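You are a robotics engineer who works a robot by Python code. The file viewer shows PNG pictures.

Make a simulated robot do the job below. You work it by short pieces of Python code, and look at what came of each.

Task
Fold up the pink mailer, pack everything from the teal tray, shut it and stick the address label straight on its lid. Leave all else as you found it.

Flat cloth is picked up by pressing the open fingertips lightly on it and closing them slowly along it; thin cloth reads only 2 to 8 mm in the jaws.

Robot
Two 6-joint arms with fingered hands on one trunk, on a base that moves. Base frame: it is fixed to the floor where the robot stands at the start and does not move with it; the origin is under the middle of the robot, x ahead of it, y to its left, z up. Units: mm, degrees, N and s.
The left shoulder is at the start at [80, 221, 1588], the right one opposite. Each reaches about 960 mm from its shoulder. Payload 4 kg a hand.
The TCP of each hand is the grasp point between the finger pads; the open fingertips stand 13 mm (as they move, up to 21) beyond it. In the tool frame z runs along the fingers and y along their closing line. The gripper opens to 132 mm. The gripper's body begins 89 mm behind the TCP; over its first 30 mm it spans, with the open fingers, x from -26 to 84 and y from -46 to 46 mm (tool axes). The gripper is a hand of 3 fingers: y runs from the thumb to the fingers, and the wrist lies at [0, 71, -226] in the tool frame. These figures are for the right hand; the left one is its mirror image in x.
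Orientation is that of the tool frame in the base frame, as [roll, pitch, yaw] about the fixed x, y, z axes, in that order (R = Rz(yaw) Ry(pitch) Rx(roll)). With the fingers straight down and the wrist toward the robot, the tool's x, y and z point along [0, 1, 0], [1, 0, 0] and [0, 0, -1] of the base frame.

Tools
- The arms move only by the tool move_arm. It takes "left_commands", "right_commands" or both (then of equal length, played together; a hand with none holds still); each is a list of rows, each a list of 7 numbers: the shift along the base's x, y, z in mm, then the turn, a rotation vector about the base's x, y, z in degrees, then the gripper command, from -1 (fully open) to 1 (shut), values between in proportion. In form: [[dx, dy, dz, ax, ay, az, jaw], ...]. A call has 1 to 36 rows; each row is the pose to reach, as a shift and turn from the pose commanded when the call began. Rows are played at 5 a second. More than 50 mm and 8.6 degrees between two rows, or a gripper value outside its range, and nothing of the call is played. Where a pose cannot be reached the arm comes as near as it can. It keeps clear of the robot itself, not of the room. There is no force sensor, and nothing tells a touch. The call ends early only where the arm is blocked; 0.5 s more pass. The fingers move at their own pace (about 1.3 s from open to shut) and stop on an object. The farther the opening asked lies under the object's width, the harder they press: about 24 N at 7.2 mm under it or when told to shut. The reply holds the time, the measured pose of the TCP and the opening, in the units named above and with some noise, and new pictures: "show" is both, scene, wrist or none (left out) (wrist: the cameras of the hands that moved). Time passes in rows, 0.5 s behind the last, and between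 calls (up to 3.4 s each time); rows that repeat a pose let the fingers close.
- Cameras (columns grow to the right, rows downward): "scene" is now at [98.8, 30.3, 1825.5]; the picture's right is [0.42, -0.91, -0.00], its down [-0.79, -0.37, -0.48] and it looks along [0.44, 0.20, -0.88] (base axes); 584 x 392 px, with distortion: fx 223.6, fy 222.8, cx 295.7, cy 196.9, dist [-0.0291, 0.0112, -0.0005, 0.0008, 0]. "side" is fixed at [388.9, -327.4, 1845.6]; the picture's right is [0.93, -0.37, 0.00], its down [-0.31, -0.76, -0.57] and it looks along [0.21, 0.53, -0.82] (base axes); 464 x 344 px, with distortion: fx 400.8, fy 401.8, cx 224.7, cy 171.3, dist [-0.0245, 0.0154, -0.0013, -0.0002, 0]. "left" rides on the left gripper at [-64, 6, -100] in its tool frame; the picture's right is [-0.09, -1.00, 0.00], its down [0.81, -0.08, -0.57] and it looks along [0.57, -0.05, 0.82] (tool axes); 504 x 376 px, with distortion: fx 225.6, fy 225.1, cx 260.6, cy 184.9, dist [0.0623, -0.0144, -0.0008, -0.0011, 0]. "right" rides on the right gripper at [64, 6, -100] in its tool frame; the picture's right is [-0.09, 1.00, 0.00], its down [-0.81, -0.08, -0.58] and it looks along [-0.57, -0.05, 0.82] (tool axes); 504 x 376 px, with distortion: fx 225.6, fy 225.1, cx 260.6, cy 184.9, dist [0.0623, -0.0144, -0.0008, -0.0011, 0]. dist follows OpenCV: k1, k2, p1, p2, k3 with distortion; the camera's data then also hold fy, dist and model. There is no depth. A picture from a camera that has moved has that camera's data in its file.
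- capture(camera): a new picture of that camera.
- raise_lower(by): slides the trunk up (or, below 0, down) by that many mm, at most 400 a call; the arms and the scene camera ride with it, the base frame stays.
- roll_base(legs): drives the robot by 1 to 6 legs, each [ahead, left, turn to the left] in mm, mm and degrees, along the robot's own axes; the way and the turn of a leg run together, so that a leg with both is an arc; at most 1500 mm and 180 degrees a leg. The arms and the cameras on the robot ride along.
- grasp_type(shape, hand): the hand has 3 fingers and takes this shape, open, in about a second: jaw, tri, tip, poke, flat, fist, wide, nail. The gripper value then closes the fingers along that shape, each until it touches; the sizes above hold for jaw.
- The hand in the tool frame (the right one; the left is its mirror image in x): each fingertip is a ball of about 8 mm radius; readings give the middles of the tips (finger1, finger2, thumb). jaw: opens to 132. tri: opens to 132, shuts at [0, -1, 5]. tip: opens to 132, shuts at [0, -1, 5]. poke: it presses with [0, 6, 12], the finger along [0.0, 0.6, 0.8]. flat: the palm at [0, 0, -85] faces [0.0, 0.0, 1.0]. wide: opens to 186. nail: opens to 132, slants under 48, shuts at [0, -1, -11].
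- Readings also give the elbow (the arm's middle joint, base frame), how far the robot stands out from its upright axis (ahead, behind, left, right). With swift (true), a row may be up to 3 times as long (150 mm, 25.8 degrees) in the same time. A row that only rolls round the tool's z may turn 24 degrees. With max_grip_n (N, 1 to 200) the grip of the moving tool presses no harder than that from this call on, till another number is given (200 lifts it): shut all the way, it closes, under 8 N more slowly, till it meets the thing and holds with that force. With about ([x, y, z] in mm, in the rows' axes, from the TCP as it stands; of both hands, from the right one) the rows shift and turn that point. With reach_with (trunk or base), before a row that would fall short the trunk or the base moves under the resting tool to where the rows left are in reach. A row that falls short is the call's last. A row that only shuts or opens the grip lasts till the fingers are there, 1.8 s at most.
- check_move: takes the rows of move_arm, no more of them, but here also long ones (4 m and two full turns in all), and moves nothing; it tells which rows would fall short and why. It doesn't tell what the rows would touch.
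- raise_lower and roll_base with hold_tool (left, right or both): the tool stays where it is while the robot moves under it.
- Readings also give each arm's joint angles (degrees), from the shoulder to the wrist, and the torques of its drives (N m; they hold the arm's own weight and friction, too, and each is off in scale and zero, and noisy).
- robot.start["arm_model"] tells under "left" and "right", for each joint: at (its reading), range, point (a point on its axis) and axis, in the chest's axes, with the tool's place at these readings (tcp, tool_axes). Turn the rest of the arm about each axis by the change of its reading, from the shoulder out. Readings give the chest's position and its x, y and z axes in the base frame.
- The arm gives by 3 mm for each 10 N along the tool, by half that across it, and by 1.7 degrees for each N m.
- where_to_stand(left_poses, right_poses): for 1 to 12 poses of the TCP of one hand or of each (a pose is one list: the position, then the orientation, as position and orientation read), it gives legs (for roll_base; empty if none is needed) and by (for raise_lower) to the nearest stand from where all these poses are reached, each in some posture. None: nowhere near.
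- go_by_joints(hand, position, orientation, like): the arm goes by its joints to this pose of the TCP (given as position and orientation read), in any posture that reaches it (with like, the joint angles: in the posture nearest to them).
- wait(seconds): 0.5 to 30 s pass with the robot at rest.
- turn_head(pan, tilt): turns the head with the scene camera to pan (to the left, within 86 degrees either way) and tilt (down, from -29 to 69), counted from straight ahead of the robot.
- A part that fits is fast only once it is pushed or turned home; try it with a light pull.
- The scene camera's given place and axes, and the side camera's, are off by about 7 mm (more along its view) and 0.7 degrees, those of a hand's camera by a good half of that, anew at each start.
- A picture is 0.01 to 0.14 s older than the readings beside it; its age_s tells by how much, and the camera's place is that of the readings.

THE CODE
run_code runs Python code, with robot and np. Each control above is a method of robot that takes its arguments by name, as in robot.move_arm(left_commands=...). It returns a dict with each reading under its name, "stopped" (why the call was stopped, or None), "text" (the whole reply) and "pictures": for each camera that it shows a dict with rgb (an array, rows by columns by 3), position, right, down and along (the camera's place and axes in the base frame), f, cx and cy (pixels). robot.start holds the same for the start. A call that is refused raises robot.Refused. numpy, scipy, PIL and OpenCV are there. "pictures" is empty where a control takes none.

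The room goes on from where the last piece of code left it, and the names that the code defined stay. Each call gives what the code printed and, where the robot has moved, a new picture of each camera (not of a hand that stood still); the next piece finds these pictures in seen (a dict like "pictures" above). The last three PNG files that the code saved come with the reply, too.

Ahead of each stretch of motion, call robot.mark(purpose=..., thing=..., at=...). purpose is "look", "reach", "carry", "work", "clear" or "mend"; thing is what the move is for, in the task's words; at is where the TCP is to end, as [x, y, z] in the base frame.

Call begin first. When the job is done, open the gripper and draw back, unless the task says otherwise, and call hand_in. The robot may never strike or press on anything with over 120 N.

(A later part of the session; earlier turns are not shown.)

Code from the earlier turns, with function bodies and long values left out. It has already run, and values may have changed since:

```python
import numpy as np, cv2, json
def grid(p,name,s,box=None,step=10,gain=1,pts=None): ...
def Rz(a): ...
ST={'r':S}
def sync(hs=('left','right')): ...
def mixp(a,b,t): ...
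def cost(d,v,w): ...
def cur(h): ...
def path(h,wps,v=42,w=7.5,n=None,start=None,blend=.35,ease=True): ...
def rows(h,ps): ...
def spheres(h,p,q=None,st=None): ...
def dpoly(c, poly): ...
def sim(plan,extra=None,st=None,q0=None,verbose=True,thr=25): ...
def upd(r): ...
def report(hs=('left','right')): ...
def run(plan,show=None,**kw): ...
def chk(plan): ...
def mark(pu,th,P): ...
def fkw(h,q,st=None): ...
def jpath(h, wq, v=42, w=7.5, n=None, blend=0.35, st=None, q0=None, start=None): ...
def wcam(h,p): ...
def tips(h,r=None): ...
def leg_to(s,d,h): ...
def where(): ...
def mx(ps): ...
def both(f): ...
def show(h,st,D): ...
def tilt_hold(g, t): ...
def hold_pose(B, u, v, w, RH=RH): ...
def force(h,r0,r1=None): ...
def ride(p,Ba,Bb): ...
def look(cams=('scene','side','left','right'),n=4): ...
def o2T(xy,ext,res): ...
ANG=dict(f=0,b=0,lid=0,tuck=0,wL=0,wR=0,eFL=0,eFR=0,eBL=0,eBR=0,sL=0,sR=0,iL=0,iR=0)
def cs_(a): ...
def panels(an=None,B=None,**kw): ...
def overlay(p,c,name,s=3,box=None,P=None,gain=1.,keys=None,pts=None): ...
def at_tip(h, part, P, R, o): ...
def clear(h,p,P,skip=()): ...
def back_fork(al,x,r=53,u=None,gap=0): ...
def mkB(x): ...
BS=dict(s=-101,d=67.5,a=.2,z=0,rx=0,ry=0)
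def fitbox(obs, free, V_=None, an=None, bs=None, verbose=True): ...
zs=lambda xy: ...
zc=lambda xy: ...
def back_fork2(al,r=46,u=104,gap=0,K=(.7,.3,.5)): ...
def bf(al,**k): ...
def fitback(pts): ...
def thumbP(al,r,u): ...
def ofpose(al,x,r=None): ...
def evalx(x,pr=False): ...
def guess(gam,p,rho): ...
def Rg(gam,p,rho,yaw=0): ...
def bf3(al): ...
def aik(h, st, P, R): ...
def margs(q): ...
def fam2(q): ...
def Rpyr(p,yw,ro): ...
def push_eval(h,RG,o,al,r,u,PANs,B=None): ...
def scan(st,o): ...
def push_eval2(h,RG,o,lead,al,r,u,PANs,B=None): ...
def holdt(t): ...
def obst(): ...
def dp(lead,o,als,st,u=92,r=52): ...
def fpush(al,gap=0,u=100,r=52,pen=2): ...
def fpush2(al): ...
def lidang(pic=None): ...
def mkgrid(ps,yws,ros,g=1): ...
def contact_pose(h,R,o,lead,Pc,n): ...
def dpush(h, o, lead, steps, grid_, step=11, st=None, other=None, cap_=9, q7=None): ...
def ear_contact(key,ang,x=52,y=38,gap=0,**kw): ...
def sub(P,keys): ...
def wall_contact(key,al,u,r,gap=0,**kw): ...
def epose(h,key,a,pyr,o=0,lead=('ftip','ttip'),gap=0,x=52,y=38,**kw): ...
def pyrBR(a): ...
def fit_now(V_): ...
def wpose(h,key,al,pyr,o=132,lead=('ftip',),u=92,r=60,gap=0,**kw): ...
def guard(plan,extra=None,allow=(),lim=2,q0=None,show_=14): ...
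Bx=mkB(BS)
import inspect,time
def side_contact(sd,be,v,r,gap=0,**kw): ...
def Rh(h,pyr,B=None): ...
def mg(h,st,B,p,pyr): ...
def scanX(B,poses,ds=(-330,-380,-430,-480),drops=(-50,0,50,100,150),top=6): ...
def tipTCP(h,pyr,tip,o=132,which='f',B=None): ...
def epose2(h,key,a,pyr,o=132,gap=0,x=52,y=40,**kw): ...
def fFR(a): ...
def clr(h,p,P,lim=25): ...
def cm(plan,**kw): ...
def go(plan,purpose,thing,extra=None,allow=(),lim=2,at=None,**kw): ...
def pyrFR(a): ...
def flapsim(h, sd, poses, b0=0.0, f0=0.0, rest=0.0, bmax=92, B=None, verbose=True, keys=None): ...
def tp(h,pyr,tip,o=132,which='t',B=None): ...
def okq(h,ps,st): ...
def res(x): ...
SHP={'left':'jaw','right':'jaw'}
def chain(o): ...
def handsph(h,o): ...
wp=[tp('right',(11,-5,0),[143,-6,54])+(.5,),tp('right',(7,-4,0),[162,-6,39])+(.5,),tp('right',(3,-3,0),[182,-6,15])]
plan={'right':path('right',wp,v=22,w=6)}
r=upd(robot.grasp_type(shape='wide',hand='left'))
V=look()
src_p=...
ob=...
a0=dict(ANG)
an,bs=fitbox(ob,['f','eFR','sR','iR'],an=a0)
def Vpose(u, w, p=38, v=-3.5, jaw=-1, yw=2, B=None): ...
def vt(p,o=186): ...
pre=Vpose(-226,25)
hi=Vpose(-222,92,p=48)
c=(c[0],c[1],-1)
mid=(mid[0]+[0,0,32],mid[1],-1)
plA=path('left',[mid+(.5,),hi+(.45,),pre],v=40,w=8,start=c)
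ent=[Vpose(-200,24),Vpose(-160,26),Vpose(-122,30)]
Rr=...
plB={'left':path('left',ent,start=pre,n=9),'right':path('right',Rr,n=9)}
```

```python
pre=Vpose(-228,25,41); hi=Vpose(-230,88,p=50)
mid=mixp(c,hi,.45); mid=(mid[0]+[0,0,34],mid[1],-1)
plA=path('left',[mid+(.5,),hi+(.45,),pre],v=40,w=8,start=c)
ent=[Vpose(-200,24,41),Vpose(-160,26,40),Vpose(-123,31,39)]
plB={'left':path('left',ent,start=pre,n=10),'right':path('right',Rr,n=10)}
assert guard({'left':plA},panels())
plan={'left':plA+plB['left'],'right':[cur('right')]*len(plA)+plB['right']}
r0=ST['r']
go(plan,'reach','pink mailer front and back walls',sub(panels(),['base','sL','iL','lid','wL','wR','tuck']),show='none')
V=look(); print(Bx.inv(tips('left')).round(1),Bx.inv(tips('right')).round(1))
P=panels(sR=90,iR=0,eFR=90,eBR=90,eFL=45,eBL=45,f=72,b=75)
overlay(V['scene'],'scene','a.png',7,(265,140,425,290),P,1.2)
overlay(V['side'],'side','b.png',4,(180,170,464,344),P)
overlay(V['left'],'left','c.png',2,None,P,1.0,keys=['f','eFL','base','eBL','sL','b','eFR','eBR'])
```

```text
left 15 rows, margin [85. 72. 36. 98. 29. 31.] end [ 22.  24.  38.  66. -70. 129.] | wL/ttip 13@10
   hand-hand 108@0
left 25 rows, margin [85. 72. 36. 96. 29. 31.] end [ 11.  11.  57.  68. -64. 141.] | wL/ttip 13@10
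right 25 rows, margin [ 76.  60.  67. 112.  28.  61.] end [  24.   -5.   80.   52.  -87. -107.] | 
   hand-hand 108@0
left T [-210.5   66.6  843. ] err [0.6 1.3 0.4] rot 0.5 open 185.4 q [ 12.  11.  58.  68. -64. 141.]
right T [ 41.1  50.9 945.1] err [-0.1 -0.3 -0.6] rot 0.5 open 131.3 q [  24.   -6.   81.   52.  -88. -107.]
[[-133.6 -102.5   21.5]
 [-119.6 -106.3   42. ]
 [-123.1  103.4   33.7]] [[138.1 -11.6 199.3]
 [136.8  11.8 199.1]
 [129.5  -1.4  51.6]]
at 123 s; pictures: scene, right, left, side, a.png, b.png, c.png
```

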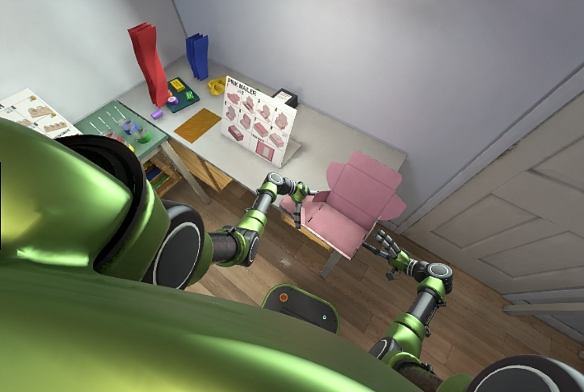

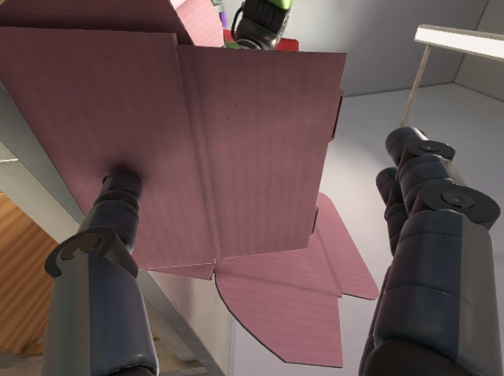

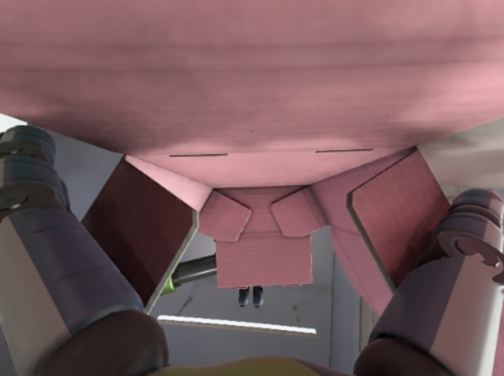

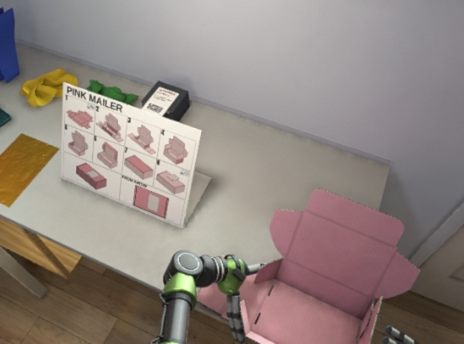

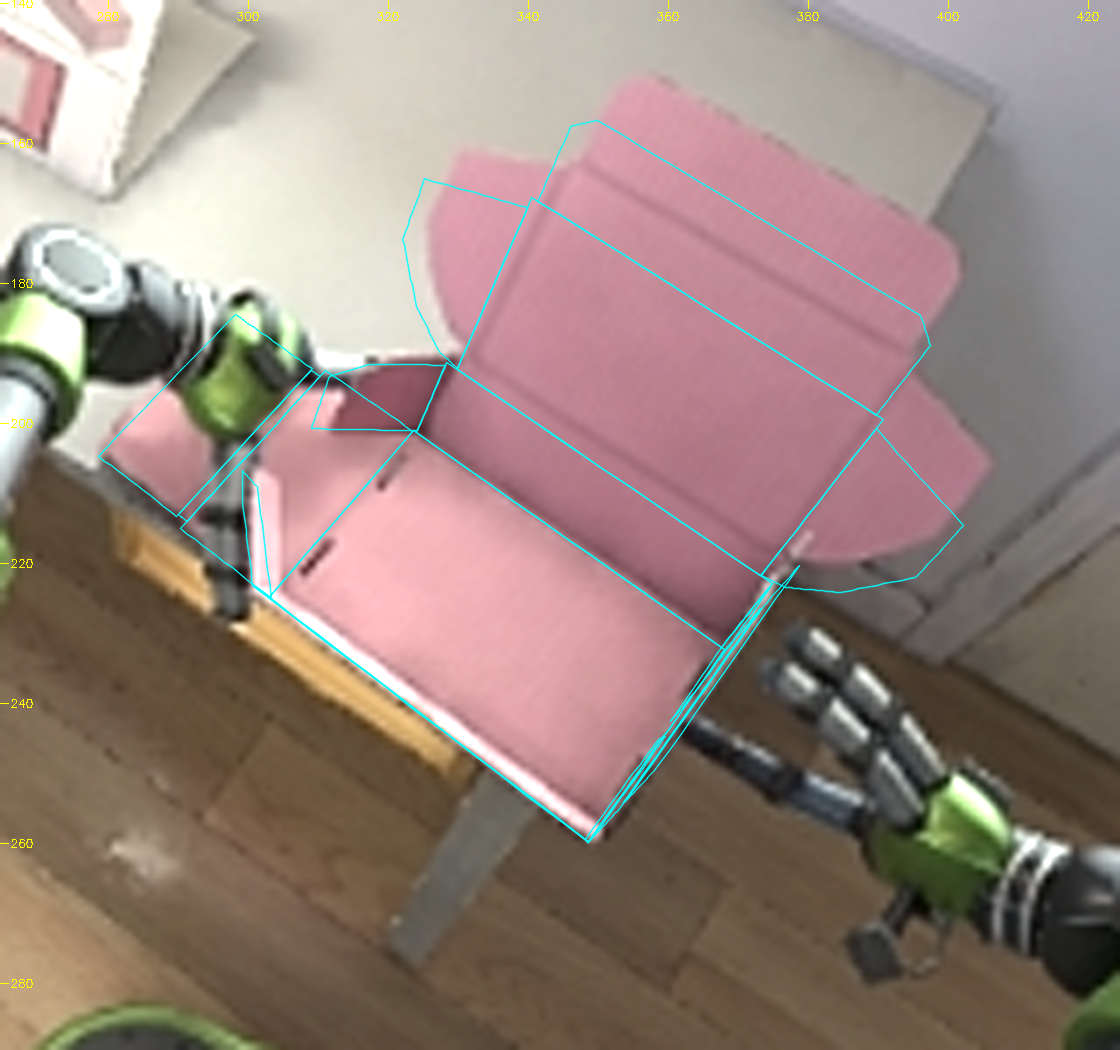

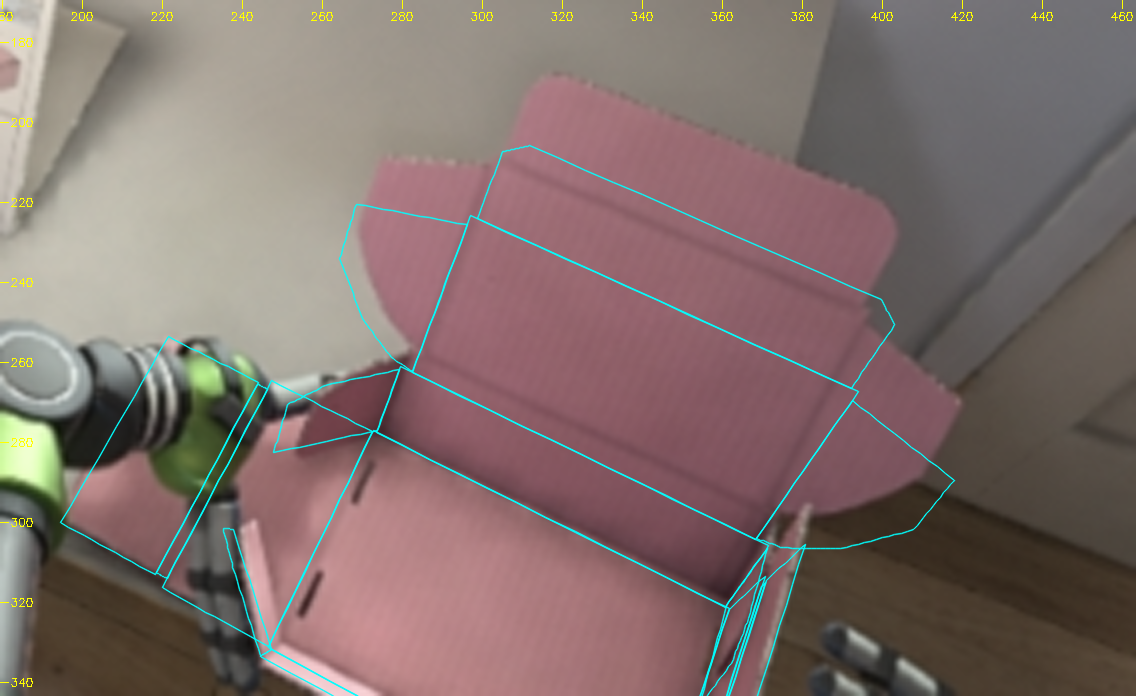

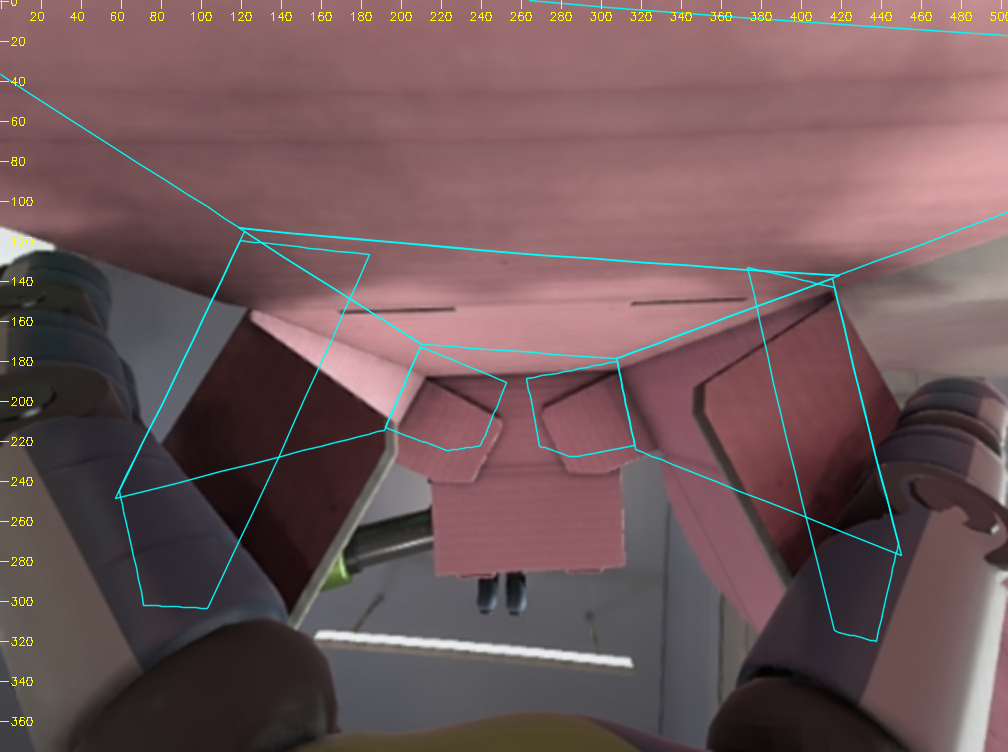

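```python
ob=[('left','base',0,(124,154)),('left','base',3,(416,146)),('left','base',1,(213,188)),('left','base',2,(310,185)),('left','eFL',1,(195,211)),('left','eBL',1,(350,191)),('left','eFR',1,(251,209)),('left','eBR',1,(271,204)),('left','iR',3,(217,287)),('left','iR',2,(312,282)),
('left','f',2,(198,229)),('left','b',2,(331,227)),('left','eFL',(1,2),(160,288)),('left','eBL',(1,2),(388,277)),
('side','wR',4,(419.5,269.5)),('side','wL',4,(275,208.5)),('side','lid',2,(396,245.5)),('side','lid',3,(304.5,208.5)),('scene','wR',4,(406,186)),('scene','wL',4,(330,161)),('right','iR',3,(346,54)),('right','iR',2,(308,248)),('right','sR',3,(176,33))]
a0=dict(ANG); a0.update(sR=90,iR=0,eFR=90,eBR=90,eFL=45,eBL=45,f=65,b=68)
an,bs=fitbox(ob,['s','d','a','z','rx','ry','f','b','eFL','eBL','eFR','eBR','sR','iR'],an=a0)
Bn=mkB(bs); print(Bx.inv(panels(an,Bn)['base']).round(1))
for h in('left','right'): print(Bn.inv(tips(h)).round(1))
P=panels(an,Bn)
overlay(V['left'],'left','c.png',2,None,P,1.2,keys=['f','eFL','base','eBL','sL','b','eFR','eBR','iR'])
overlay(V['side'],'side','b.png',4,(180,170,464,344),P)
print(force('left',r0)[0].round(1),force('right',r0)[0].round(1),ST['r']['left_fingertips'])
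```

```text
{'s': '-92.6±1.8', 'd': '63.3±1.0', 'a': '-2.9±0.4', 'z': '14.5±0.8', 'rx': '-5.7±0.4', 'ry': '-1.3±0.4', 'f': '62.5±1.6', 'b': '66.0±1.0', 'eFL': '52.2±2.2', 'eBL': '53.4±2.2', 'eFR': '109.5±5.7', 'eBR': '103.4±7.7', 'sR': '83.0±3.7', 'iR': '19.4±7.2'} rms 2.21 max 16.4
[[-114.6  -76.6   21. ]
 [ 126.2  -71.2   26.3]
 [ 123.1   82.    11. ]
 [-117.8   76.6    5.7]]
[[-140.  -102.4   -0.1]
 [-125.6 -108.5   19.5]
 [-124.7  101.    32.2]]
[[137.5 -35.2 179.1]
 [136.8 -11.8 181.3]
 [125.9 -10.2  33.5]]
[ 3.5 -1.7  0.2] [-7.1  2.5  0.6] [[-12.0, 100.5, -12.4], [12.8, 103.9, -14.2], [0.2, -105.6, -16.4]]
at 123 s; pictures: c.png, b.png
```

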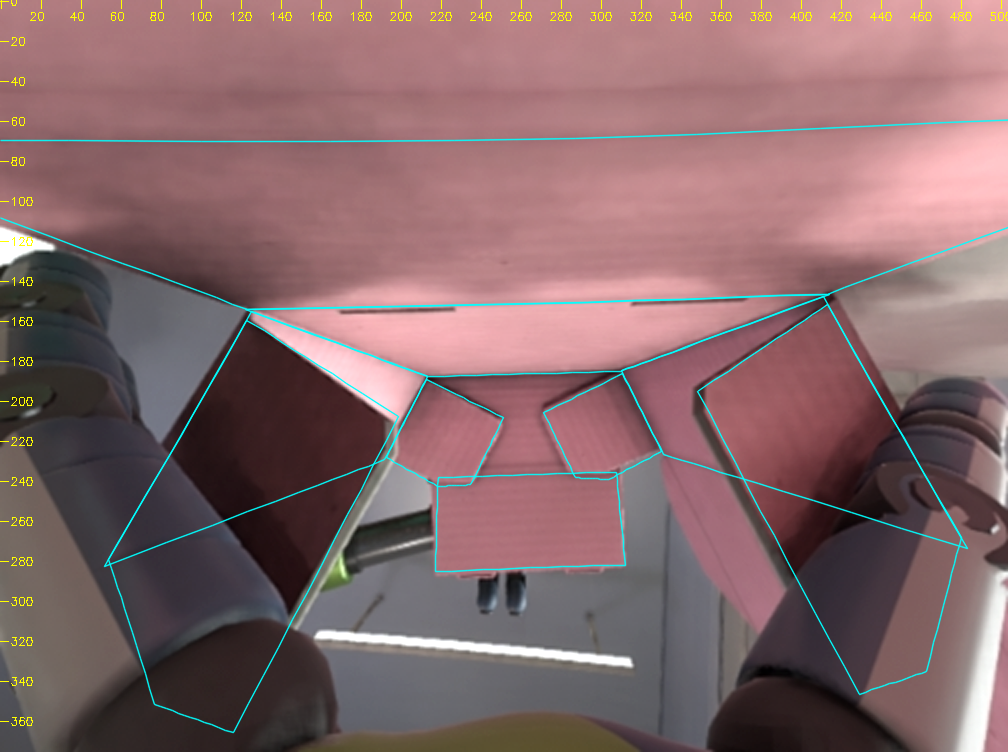

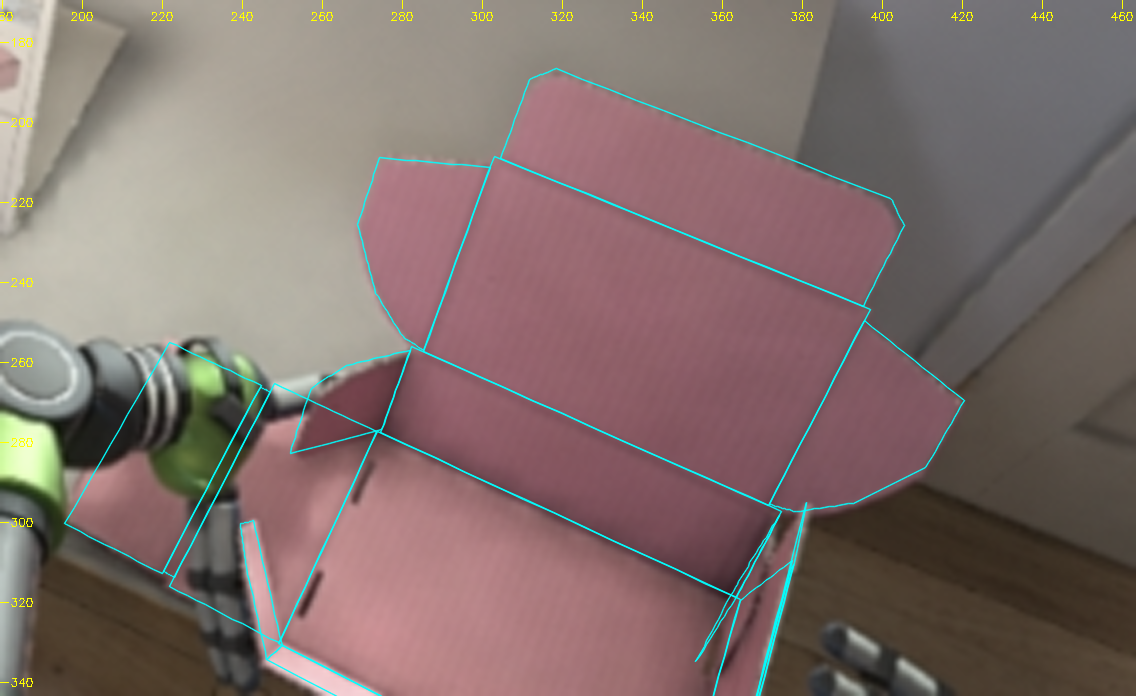

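```python
def Wp(u,w,o,p=39,v=0,yw=2,B=None):
    B=B or Bx; R=B.R@Rz(-yw)@B.R.T@Rh('left',(p,0,90),B); tz=np.interp(o,[0,132,160,186],[5,4,-3,-13]); return (B.p([u,v,w])-R@np.array([0,0,tz]),R,1-2*o/186)
wl=[Wp(-143,38,160,v=-2,yw=3)+(.5,),Wp(-161,47,112,v=-1,yw=4)+(.5,),Wp(-156,49,88,yw=4)+(.5,),Wp(-128,51,84,yw=4)+(.5,),Wp(-92,49,84,yw=4)]
plL=path('left',wl[:3],n=6,ease=False)+path('left',wl[3:],n=6,start=wl[2][:3])
plR=path('right',[tp('right',(-3,0,0),[138,0,35])],n=5)
for p in plL: 
    o_=186*(1-p[2])/2; y,z=chain(o_)[3]; print(round(o_),Bx.inv(p[0]+np.array([[-12,y,z],[0,-y,z]])@p[1].T).round().tolist())
plan={'left':plL,'right':plR}
guard(plan,sub(panels(f=62,b=66),['base','sL','iL','lid','wL','wR','tuck','f','b']),lim=-6)
print([clr('left',plL[-1],panels(f=60,b=65,eFL=e_,eBL=e_)) for e_ in(115,120,125,130)])
```

```text
170 [[-147.0, -95.0, 25.0], [-130.0, 90.0, 35.0]]
153 [[-155.0, -86.0, 29.0], [-139.0, 83.0, 38.0]]
137 [[-161.0, -78.0, 31.0], [-144.0, 75.0, 40.0]]
121 [[-167.0, -69.0, 34.0], [-151.0, 67.0, 44.0]]
104 [[-170.0, -61.0, 38.0], [-154.0, 60.0, 47.0]]
88 [[-167.0, -52.0, 39.0], [-152.0, 52.0, 49.0]]
87 [[-159.0, -51.0, 40.0], [-144.0, 52.0, 49.0]]
85 [[-145.0, -50.0, 41.0], [-131.0, 51.0, 50.0]]
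84 [[-131.0, -50.0, 41.0], [-117.0, 50.0, 50.0]]
84 [[-118.0, -50.0, 40.0], [-103.0, 50.0, 49.0]]
84 [[-107.0, -50.0, 40.0], [-93.0, 50.0, 49.0]]
84 [[-103.0, -50.0, 39.0], [-88.0, 50.0, 49.0]]
left 12 rows, margin [90. 75. 54. 97. 43. 25.] end [  9.   9.  65.  65. -66. 147.] | b/tlink 3@0, b/ttip -1@0, f/flink 3@0, f/ftip -1@0
right 12 rows, margin [ 82.  61.  67. 112.  28.  62.] end [  25.   -4.   76.   52.  -87. -110.] | 
   hand-hand 216@11
[{'eFL': -9, 'eBL': -10}, {'eFL': -9, 'eBL': -10}, {'eFL': -5, 'eBL': -9}, {'eFL': 0, 'eBL': -4}]
at 123 s; pictures: none, as the robot has not moved
```

```python
wl[-1]=Wp(-96,49,84,yw=4)
plL=path('left',wl[:3],n=6,ease=False)+path('left',wl[3:],n=6,start=wl[2][:3])
plan={'left':plL,'right':plR}
go(plan,'mend','pink mailer left ears',sub(panels(f=62,b=66),['base','sL','iL','lid','wL','wR','tuck']),show='none')
V=look(); print(Bx.inv(tips('left')).round(1),Bx.inv(tips('right')).round(1))
P=panels(sR=80,iR=0,eFR=85,eBR=85,eFL=125,eBL=125,f=60,b=65)
overlay(V['scene'],'scene','a.png',7,(265,140,425,290),P,1.2)
overlay(V['side'],'side','b.png',4,(180,170,464,344),P)
overlay(V['left'],'left','c.png',2,None,P,1.2,keys=['f','eFL','base','eBL','sL','b','eFR','eBR'])
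```

```text
left 12 rows, margin [90. 76. 54. 97. 43. 25.] end [  9.  10.  64.  65. -67. 147.] | 
right 12 rows, margin [ 82.  61.  67. 112.  28.  62.] end [  25.   -4.   76.   52.  -87. -110.] | 
   hand-hand 220@11
left T [-196.8   69.3  873.1] err [0.3 1.  1.6] rot 0.2 open 109.5 q [  9.   9.  65.  65. -67. 147.]
right T [ 50.2  49.8 927. ] err [ 0.  -1.1 -1.7] rot 0.6 open 130.0 q [  25.   -4.   77.   52.  -87. -110.]
[[-106.5  -54.8   40.2]
 [ -90.9  -55.7   58.1]
 [ -91.4   55.3   49.2]] [[147.2 -12.  181.2]
 [145.8  11.4 181. ]
 [140.3  -0.5  34.2]]
at 128 s; pictures: scene, right, left, side, a.png, b.png, c.png
```

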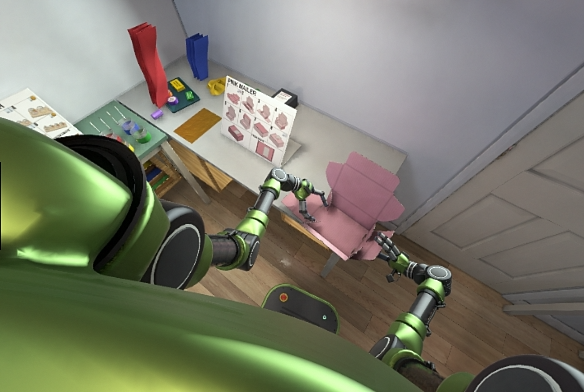

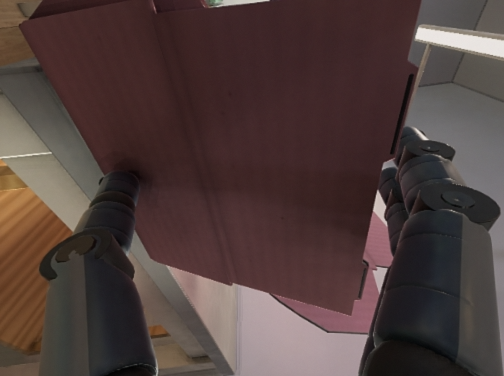

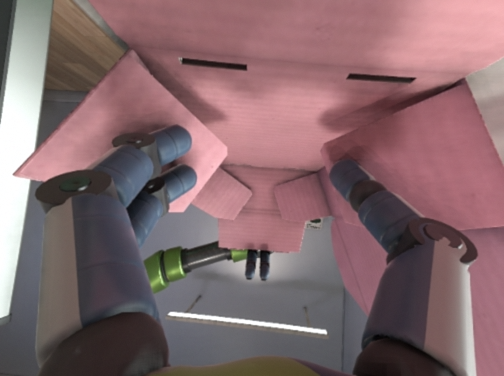

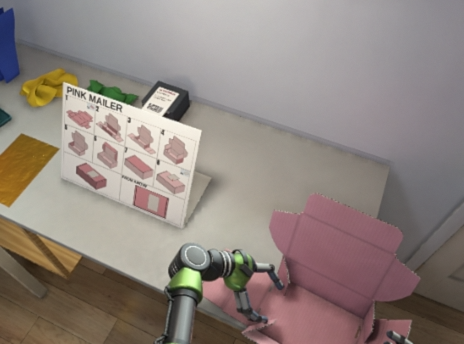

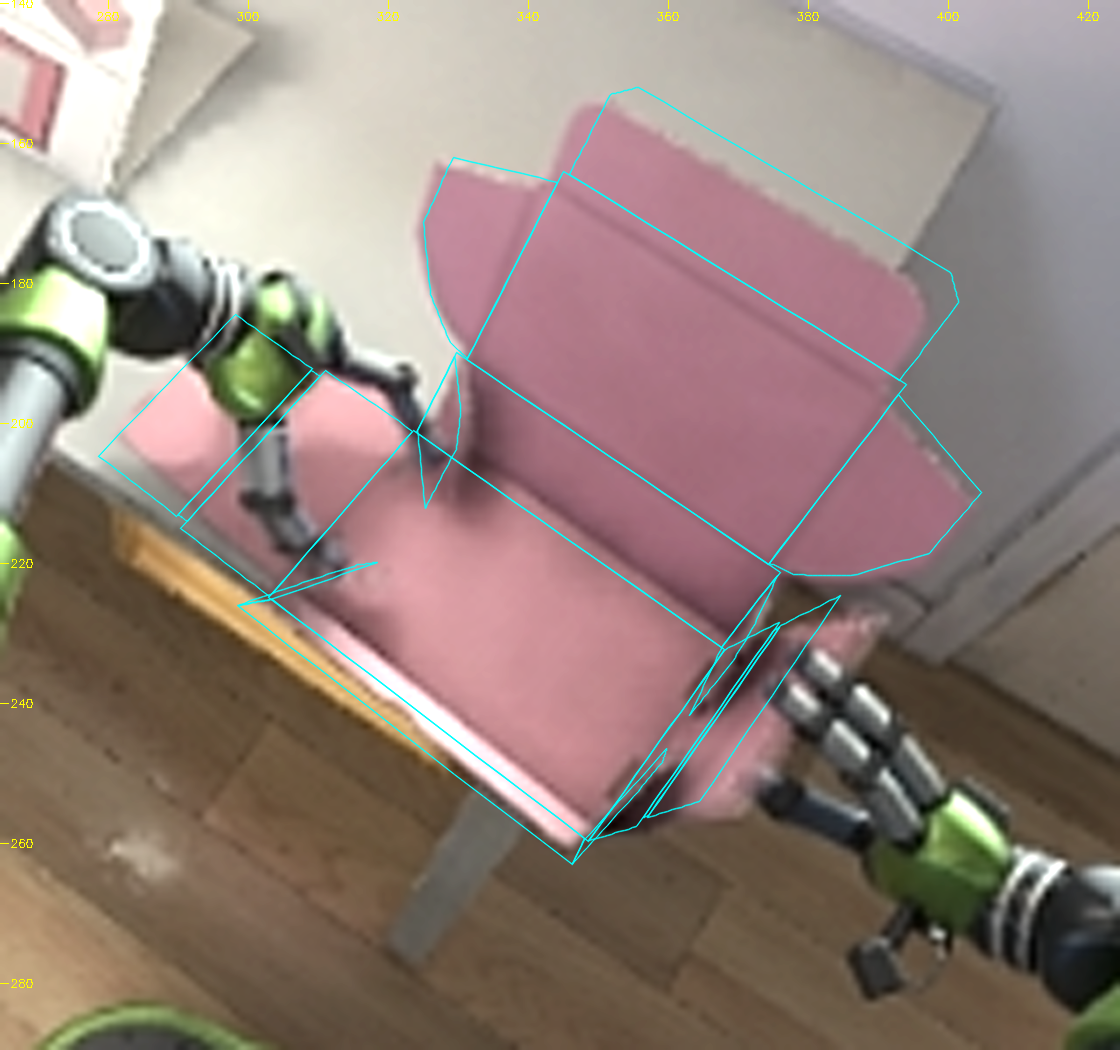

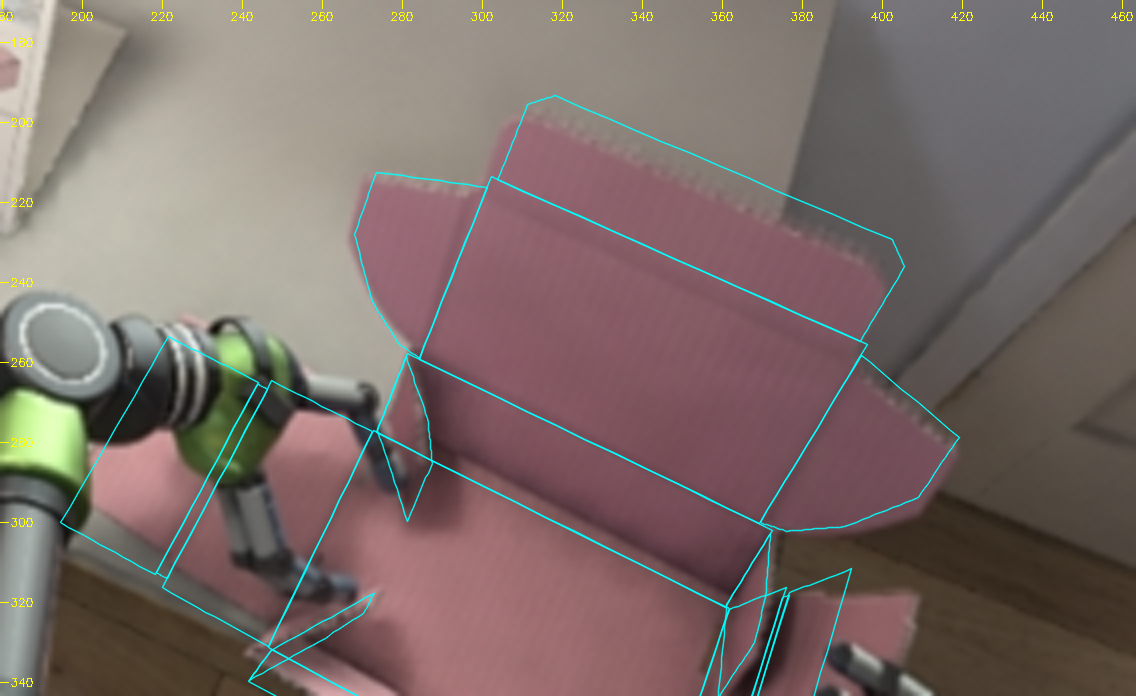

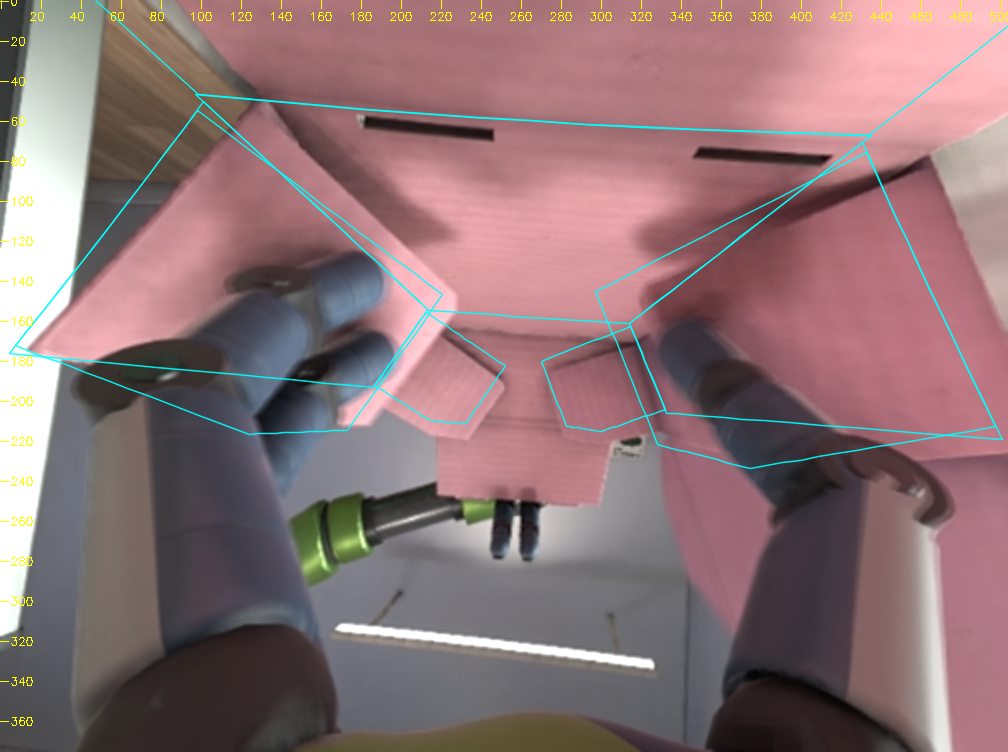

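```python
print(ST['r']['left_fingertips'])
ob=[('left','base',0,(131,50)),('left','base',3,(466,78)),('left','base',2,(322,170)),('left','eFL',1,(228,150)),('left','eBL',1,(321,146)),('left','eFR',1,(251,193)),('left','eBR',1,(274,186)),('left','iR',3,(218,247)),('left','iR',2,(300,251)),
('left','f',3,(14,176)),('left','base',(1,2),(262,167)),
('side','wR',4,(419,280)),('side','wL',4,(272,214)),('side','iR',2,(409,318.5)),('scene','wR',4,(404,210)),('scene','wL',4,(327,163)),('scene','f',2,(346,260.5)),('scene','iR',2,(391.5,228)),('right','iR',2,(352,314)),('right','sR',0,(20,25)),('right','sR',1,(152,262)),('right','sR',2,(230,283))]
a0=dict(ANG); a0.update(sR=65,iR=0,eFR=80,eBR=80,eFL=125,eBL=125,f=60,b=68)
an,bs=fitbox(ob,['s','d','a','z','rx','ry','f','b','eFL','eBL','eFR','eBR','sR','iR'],an=a0)
Bn=mkB(bs); print(Bx.inv(panels(an,Bn)['base']).round(1))
for h in('left','right'): print(Bn.inv(tips(h)).round(1))
P=panels(an,Bn)
overlay(V['left'],'left','c.png',2,None,P,1.2,keys=['f','eFL','base','eBL','sL','b','eFR','eBR','iR'])
overlay(V['right'],'right','b.png',2,None,P,1.5,keys=['sR','iR'])
```

```text
[[-11.7, 56.3, 6.4], [12.1, 56.0, 7.2], [-0.3, -54.7, 6.2]]
{'s': '-96.4±1.3', 'd': '70.7±1.3', 'a': '-6.2±0.5', 'z': '6.7±0.8', 'rx': '0.1±0.6', 'ry': '-2.6±0.4', 'f': '57.5±1.5', 'b': '72.0±1.2', 'eFL': '136.0±3.5', 'eBL': '136.4±4.1', 'eFR': '69.9±7.8', 'eBR': '63.8±6.3', 'sR': '63.9±3.0', 'iR': '1.7±6.0'} rms 0.72 max 2.7
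[[-123.2  -62.7    2.7]
 [ 117.4  -71.7   13.5]
 [ 123.1   82.2   13.7]
 [-117.5   91.2    2.9]]
[[-102.5  -68.5   38.2]
 [ -86.1  -68.7   55.5]
 [ -91.    42.2   46.5]]
[[155.5 -16.  167.7]
 [153.3   7.3 167.6]
 [141.7  -5.   21.1]]
at 128 s; pictures: c.png, b.png
```

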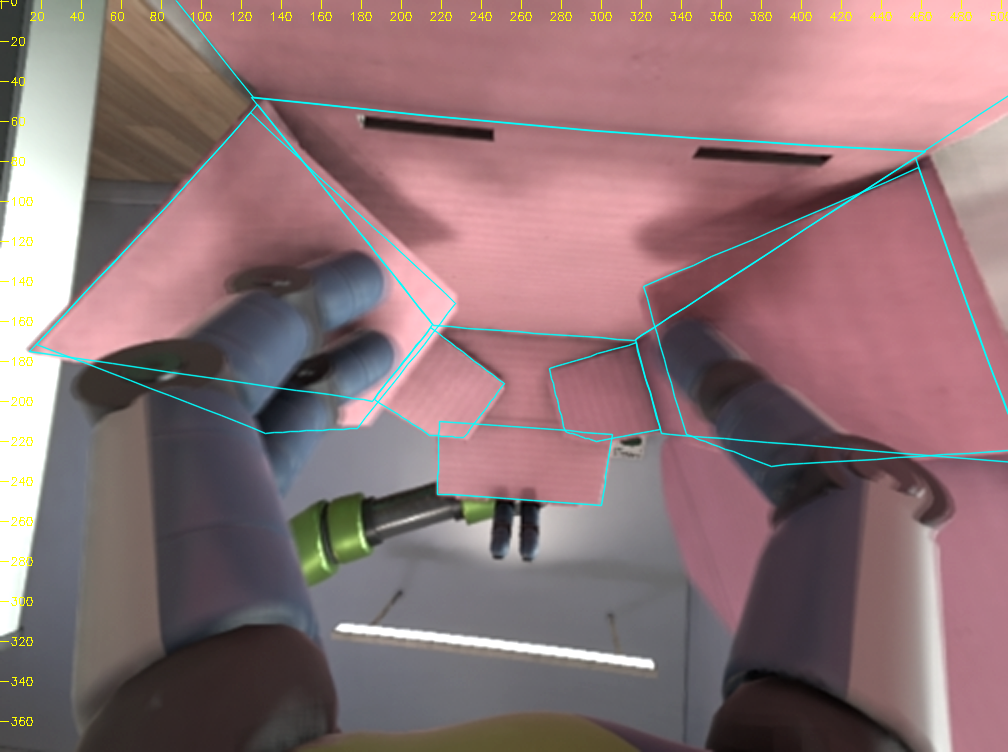

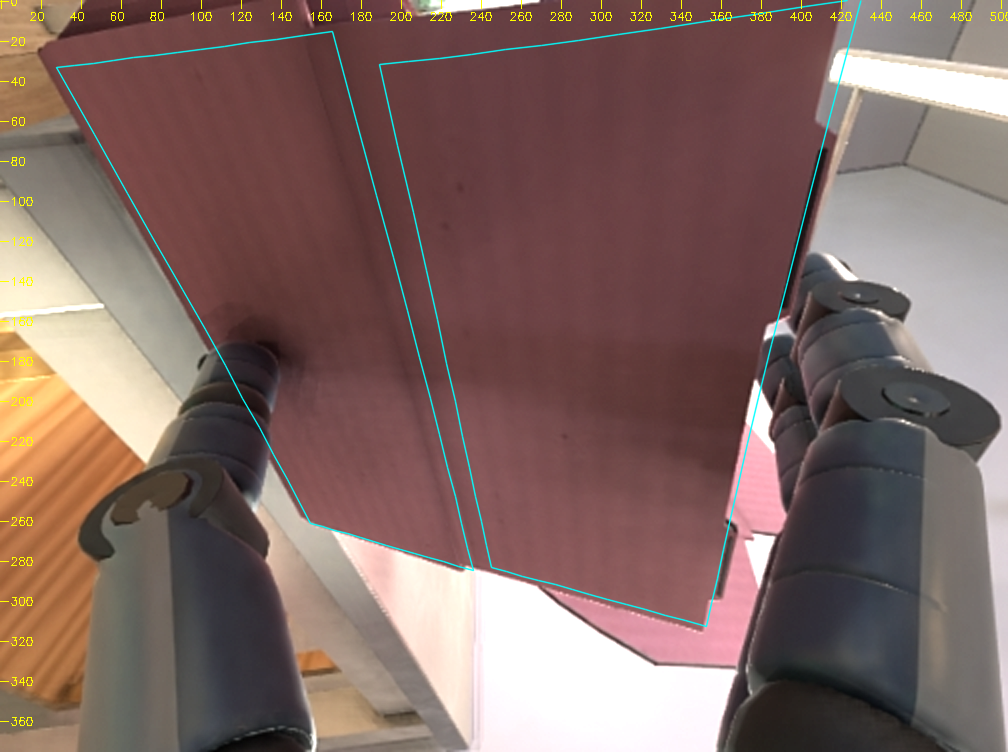

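```python
B1=mkB(dict(s=-96.4,d=70.7,a=-6.2))
wl=[Wp(-120,49,84,v=-8,yw=3,B=B1)+(.5,),Wp(-150,46,90,v=-5,yw=2,B=B1)+(.5,),Wp(-163,38,150,v=-4,yw=2,B=B1)+(.5,),Wp(-163,31,186,v=-4,yw=2,B=B1)]
plL=path('left',wl[:2],n=4,ease=False); plL+=path('left',wl[2:],n=4,start=plL[-1])
plR=path('right',[tp('right',(-3,0,0),[147,0,21])+(.5,),tp('right',(-3,0,0),[156,0,11])],n=4,ease=False); plR+=path('right',[tp('right',(-3,0,0),[180,0,22])+(.5,),tp('right',(-3,0,0),[204,0,44])],n=4,start=plR[-1])
plan={'left':plL,'right':plR}
go(plan,'mend','pink mailer',sub(panels(B=B1,f=60,b=68),['base','sL','iL','lid','wL','wR','tuck','f','b']),show='none')
V=look(); print(ST['r']['left_fingertips'])
P=panels(B=B1,sR=38,iR=4,eFR=72,eBR=70,eFL=72,eBL=72,f=62,b=69)
overlay(V['scene'],'scene','a.png',7,(265,140,425,290),P,1.2)
overlay(V['side'],'side','b.png',4,(180,170,464,344),P)
overlay(V['left'],'left','c.png',2,None,P,1.2,keys=['f','eFL','base','eBL','sL','b','eFR','eBR'])
```

```text
left 8 rows, margin [91. 78. 43. 96. 45. 27.] end [ 15.  20.  45.  68. -68. 135.] | 
right 8 rows, margin [ 71.  62.  67. 112.  19.  56.] end [  36.   -2.   75.   49.  -96. -116.] | 
   hand-hand 237@0
left T [-249.5   82.2  842.4] err [-0.9  0.  -0.2] rot 0.3 open 181.1 q [ 15.  18.  47.  68. -68. 135.]
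right T [115.   46.4 936.3] err [ 0.2  0.5 -1.4] rot 0.3 open 131.1 q [  36.   -2.   76.   48.  -96. -116.]
[[-12.0, 98.8, -10.1], [12.7, 98.9, -10.6], [0.0, -99.8, -11.8]]
at 130 s; pictures: scene, right, left, side, a.png, b.png, c.png
```

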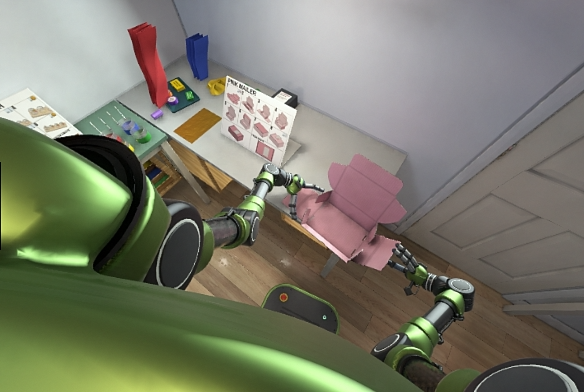

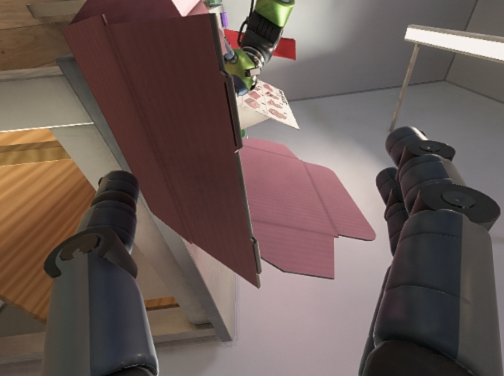

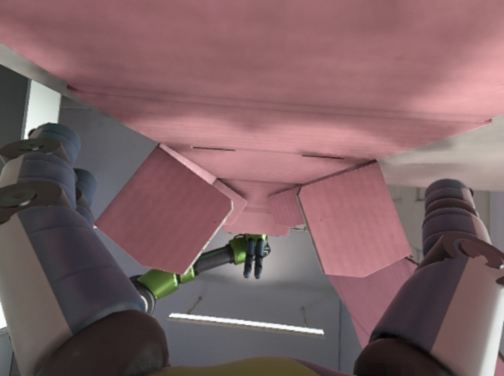

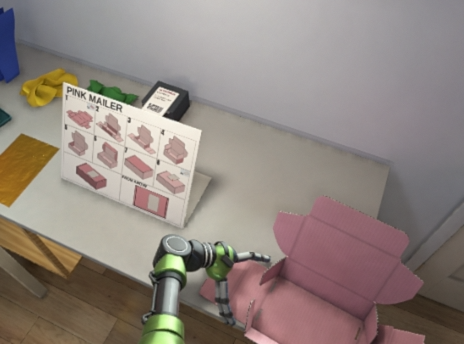

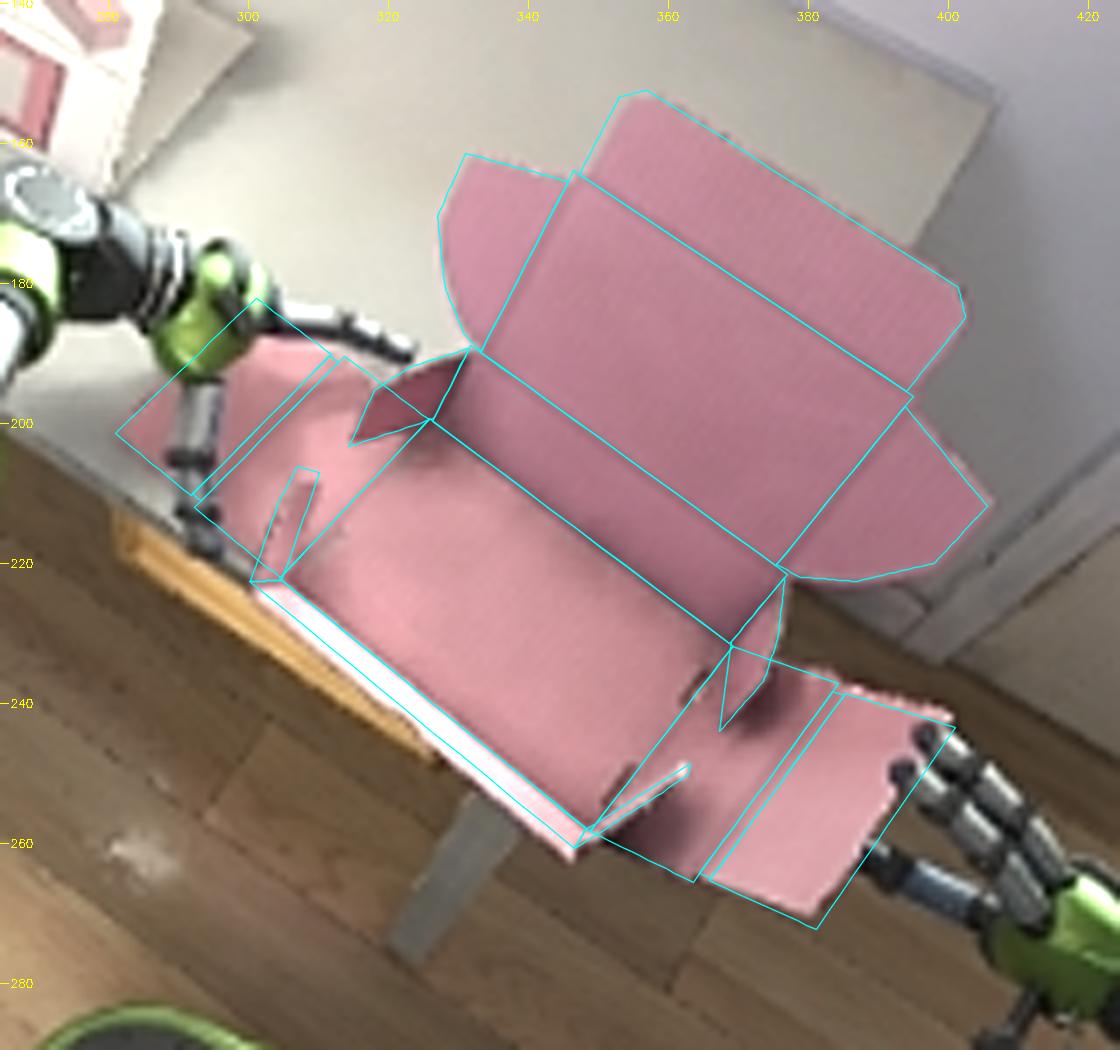

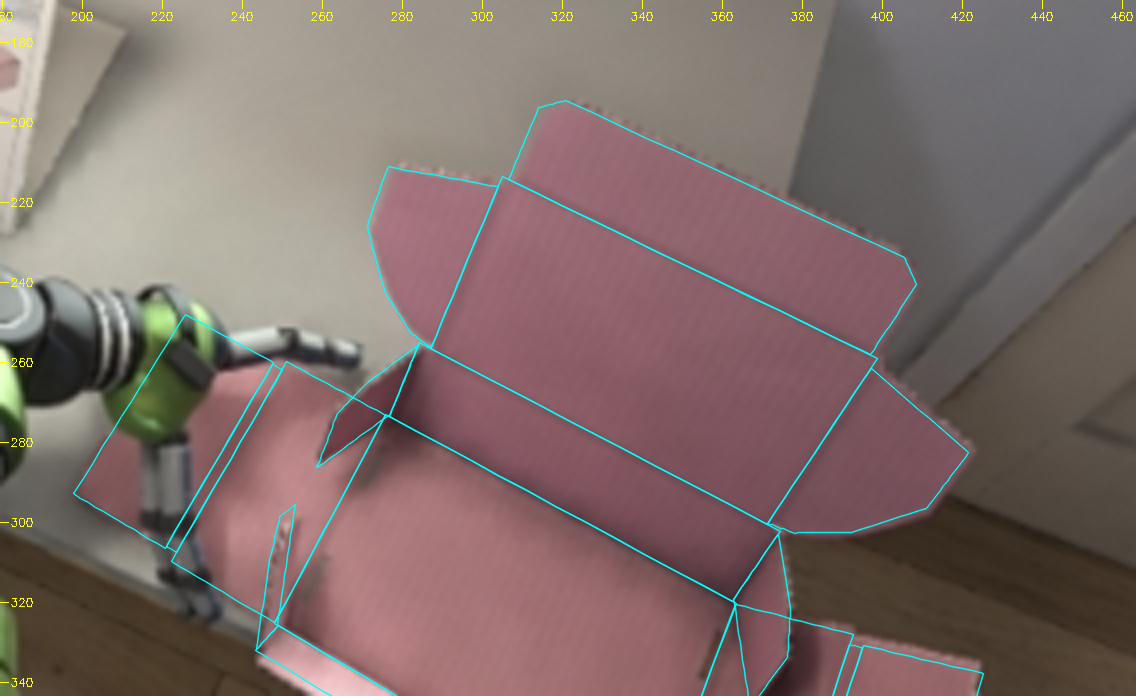

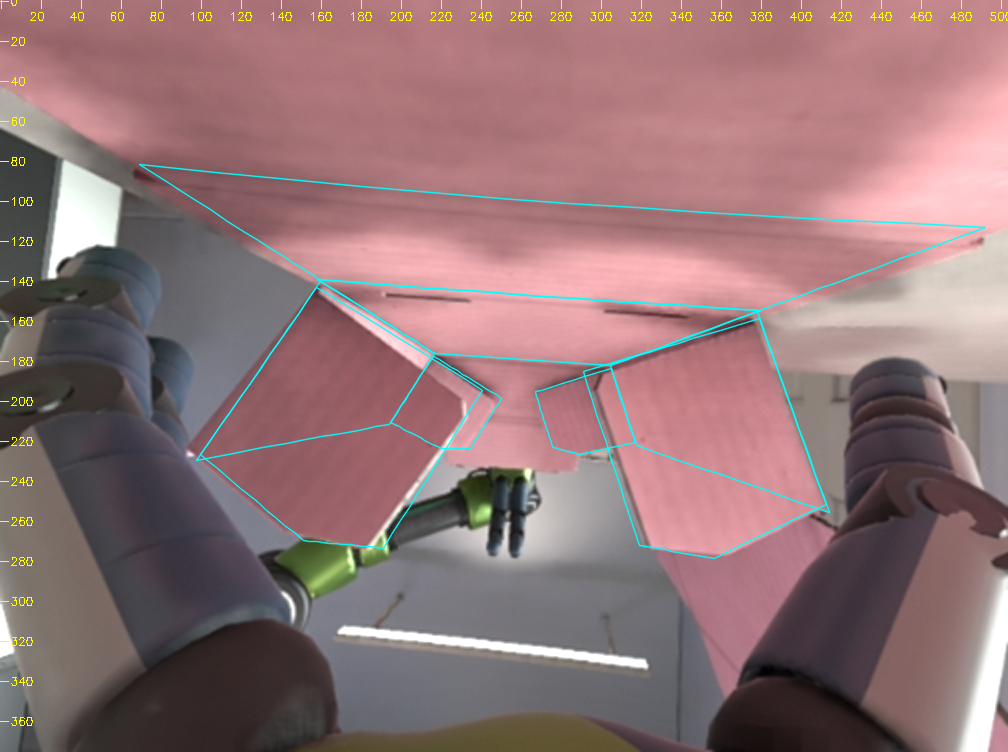

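```python
V=look(); print(upd and ST['r']['left_opening'])
ob=[('left','base',0,(160,142)),('left','base',3,(378,158)),('left','eFL',1,(232,200)),('left','eBL',1,(298,193)),('left','f',3,(93,225)),('left','eFL',2,(187,273)),('left','eBL',3,(361,277)),('left','b',3,(417,260)),
('side','wR',4,(423,281.5)),('side','wL',4,(277,210.5)),('side','iR',2,(424.5,336)),('side','f',3,(244,335)),('side','base',3,(276.5,273)),('scene','wR',4,(406,211.5)),('scene','wL',4,(331.5,161.5)),('scene','f',2,(346.2,262.3)),('scene','iR',2,(400.5,241.8)),('scene','iR',3,(380.3,270.3)),('right','iR',2,(258,288)),('right','iR',3,(215,13)),('right','sR',0,(63,30))]
a0=dict(ANG); a0.update(sR=40,iR=0,eFR=72,eBR=70,eFL=72,eBL=72,f=60,b=68)
an,bs=fitbox(ob,['s','d','a','z','f','b','eFL','eBL','sR','iR'],an=a0,bs=dict(s=-96.4,d=70.7,a=-6.2,z=0,rx=0,ry=0))
an,bs=fitbox(ob,['s','d','a','f','b','eFL','eBL','sR','iR'],an=a0,bs=dict(s=-96.4,d=70.7,a=-6.2,z=0,rx=0,ry=0))
ANG.update(an); BS.update(bs); Bx=mkB(BS)
grid(V['side'],'a.png',9,(190,235,300,344),10,1.3)
print(Bx.inv(tips('left')).round(1))
```

```text
181.1
{'s': '-94.1±1.3', 'd': '69.6±1.0', 'a': '-6.2±0.3', 'z': '0.4±0.9', 'f': '58.8±1.2', 'b': '67.3±1.0', 'eFL': '73.2±4.0', 'eBL': '67.0±3.2', 'sR': '43.8±22.4', 'iR': '3.7±46.8'} rms 0.48 max 1.6
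{'s': '-94.1±1.1', 'd': '69.6±0.9', 'a': '-6.2±0.3', 'f': '58.7±1.1', 'b': '67.2±1.0', 'eFL': '73.4±3.9', 'eBL': '67.3±3.2', 'sR': '45.7±86.6', 'iR': '0.1±179.7'} rms 0.50 max 1.8
[[-174.9 -102.5   19.1]
 [-159.7 -103.2   38.6]
 [-161.4   95.7   30.6]]
at 130 s; pictures: a.png
```

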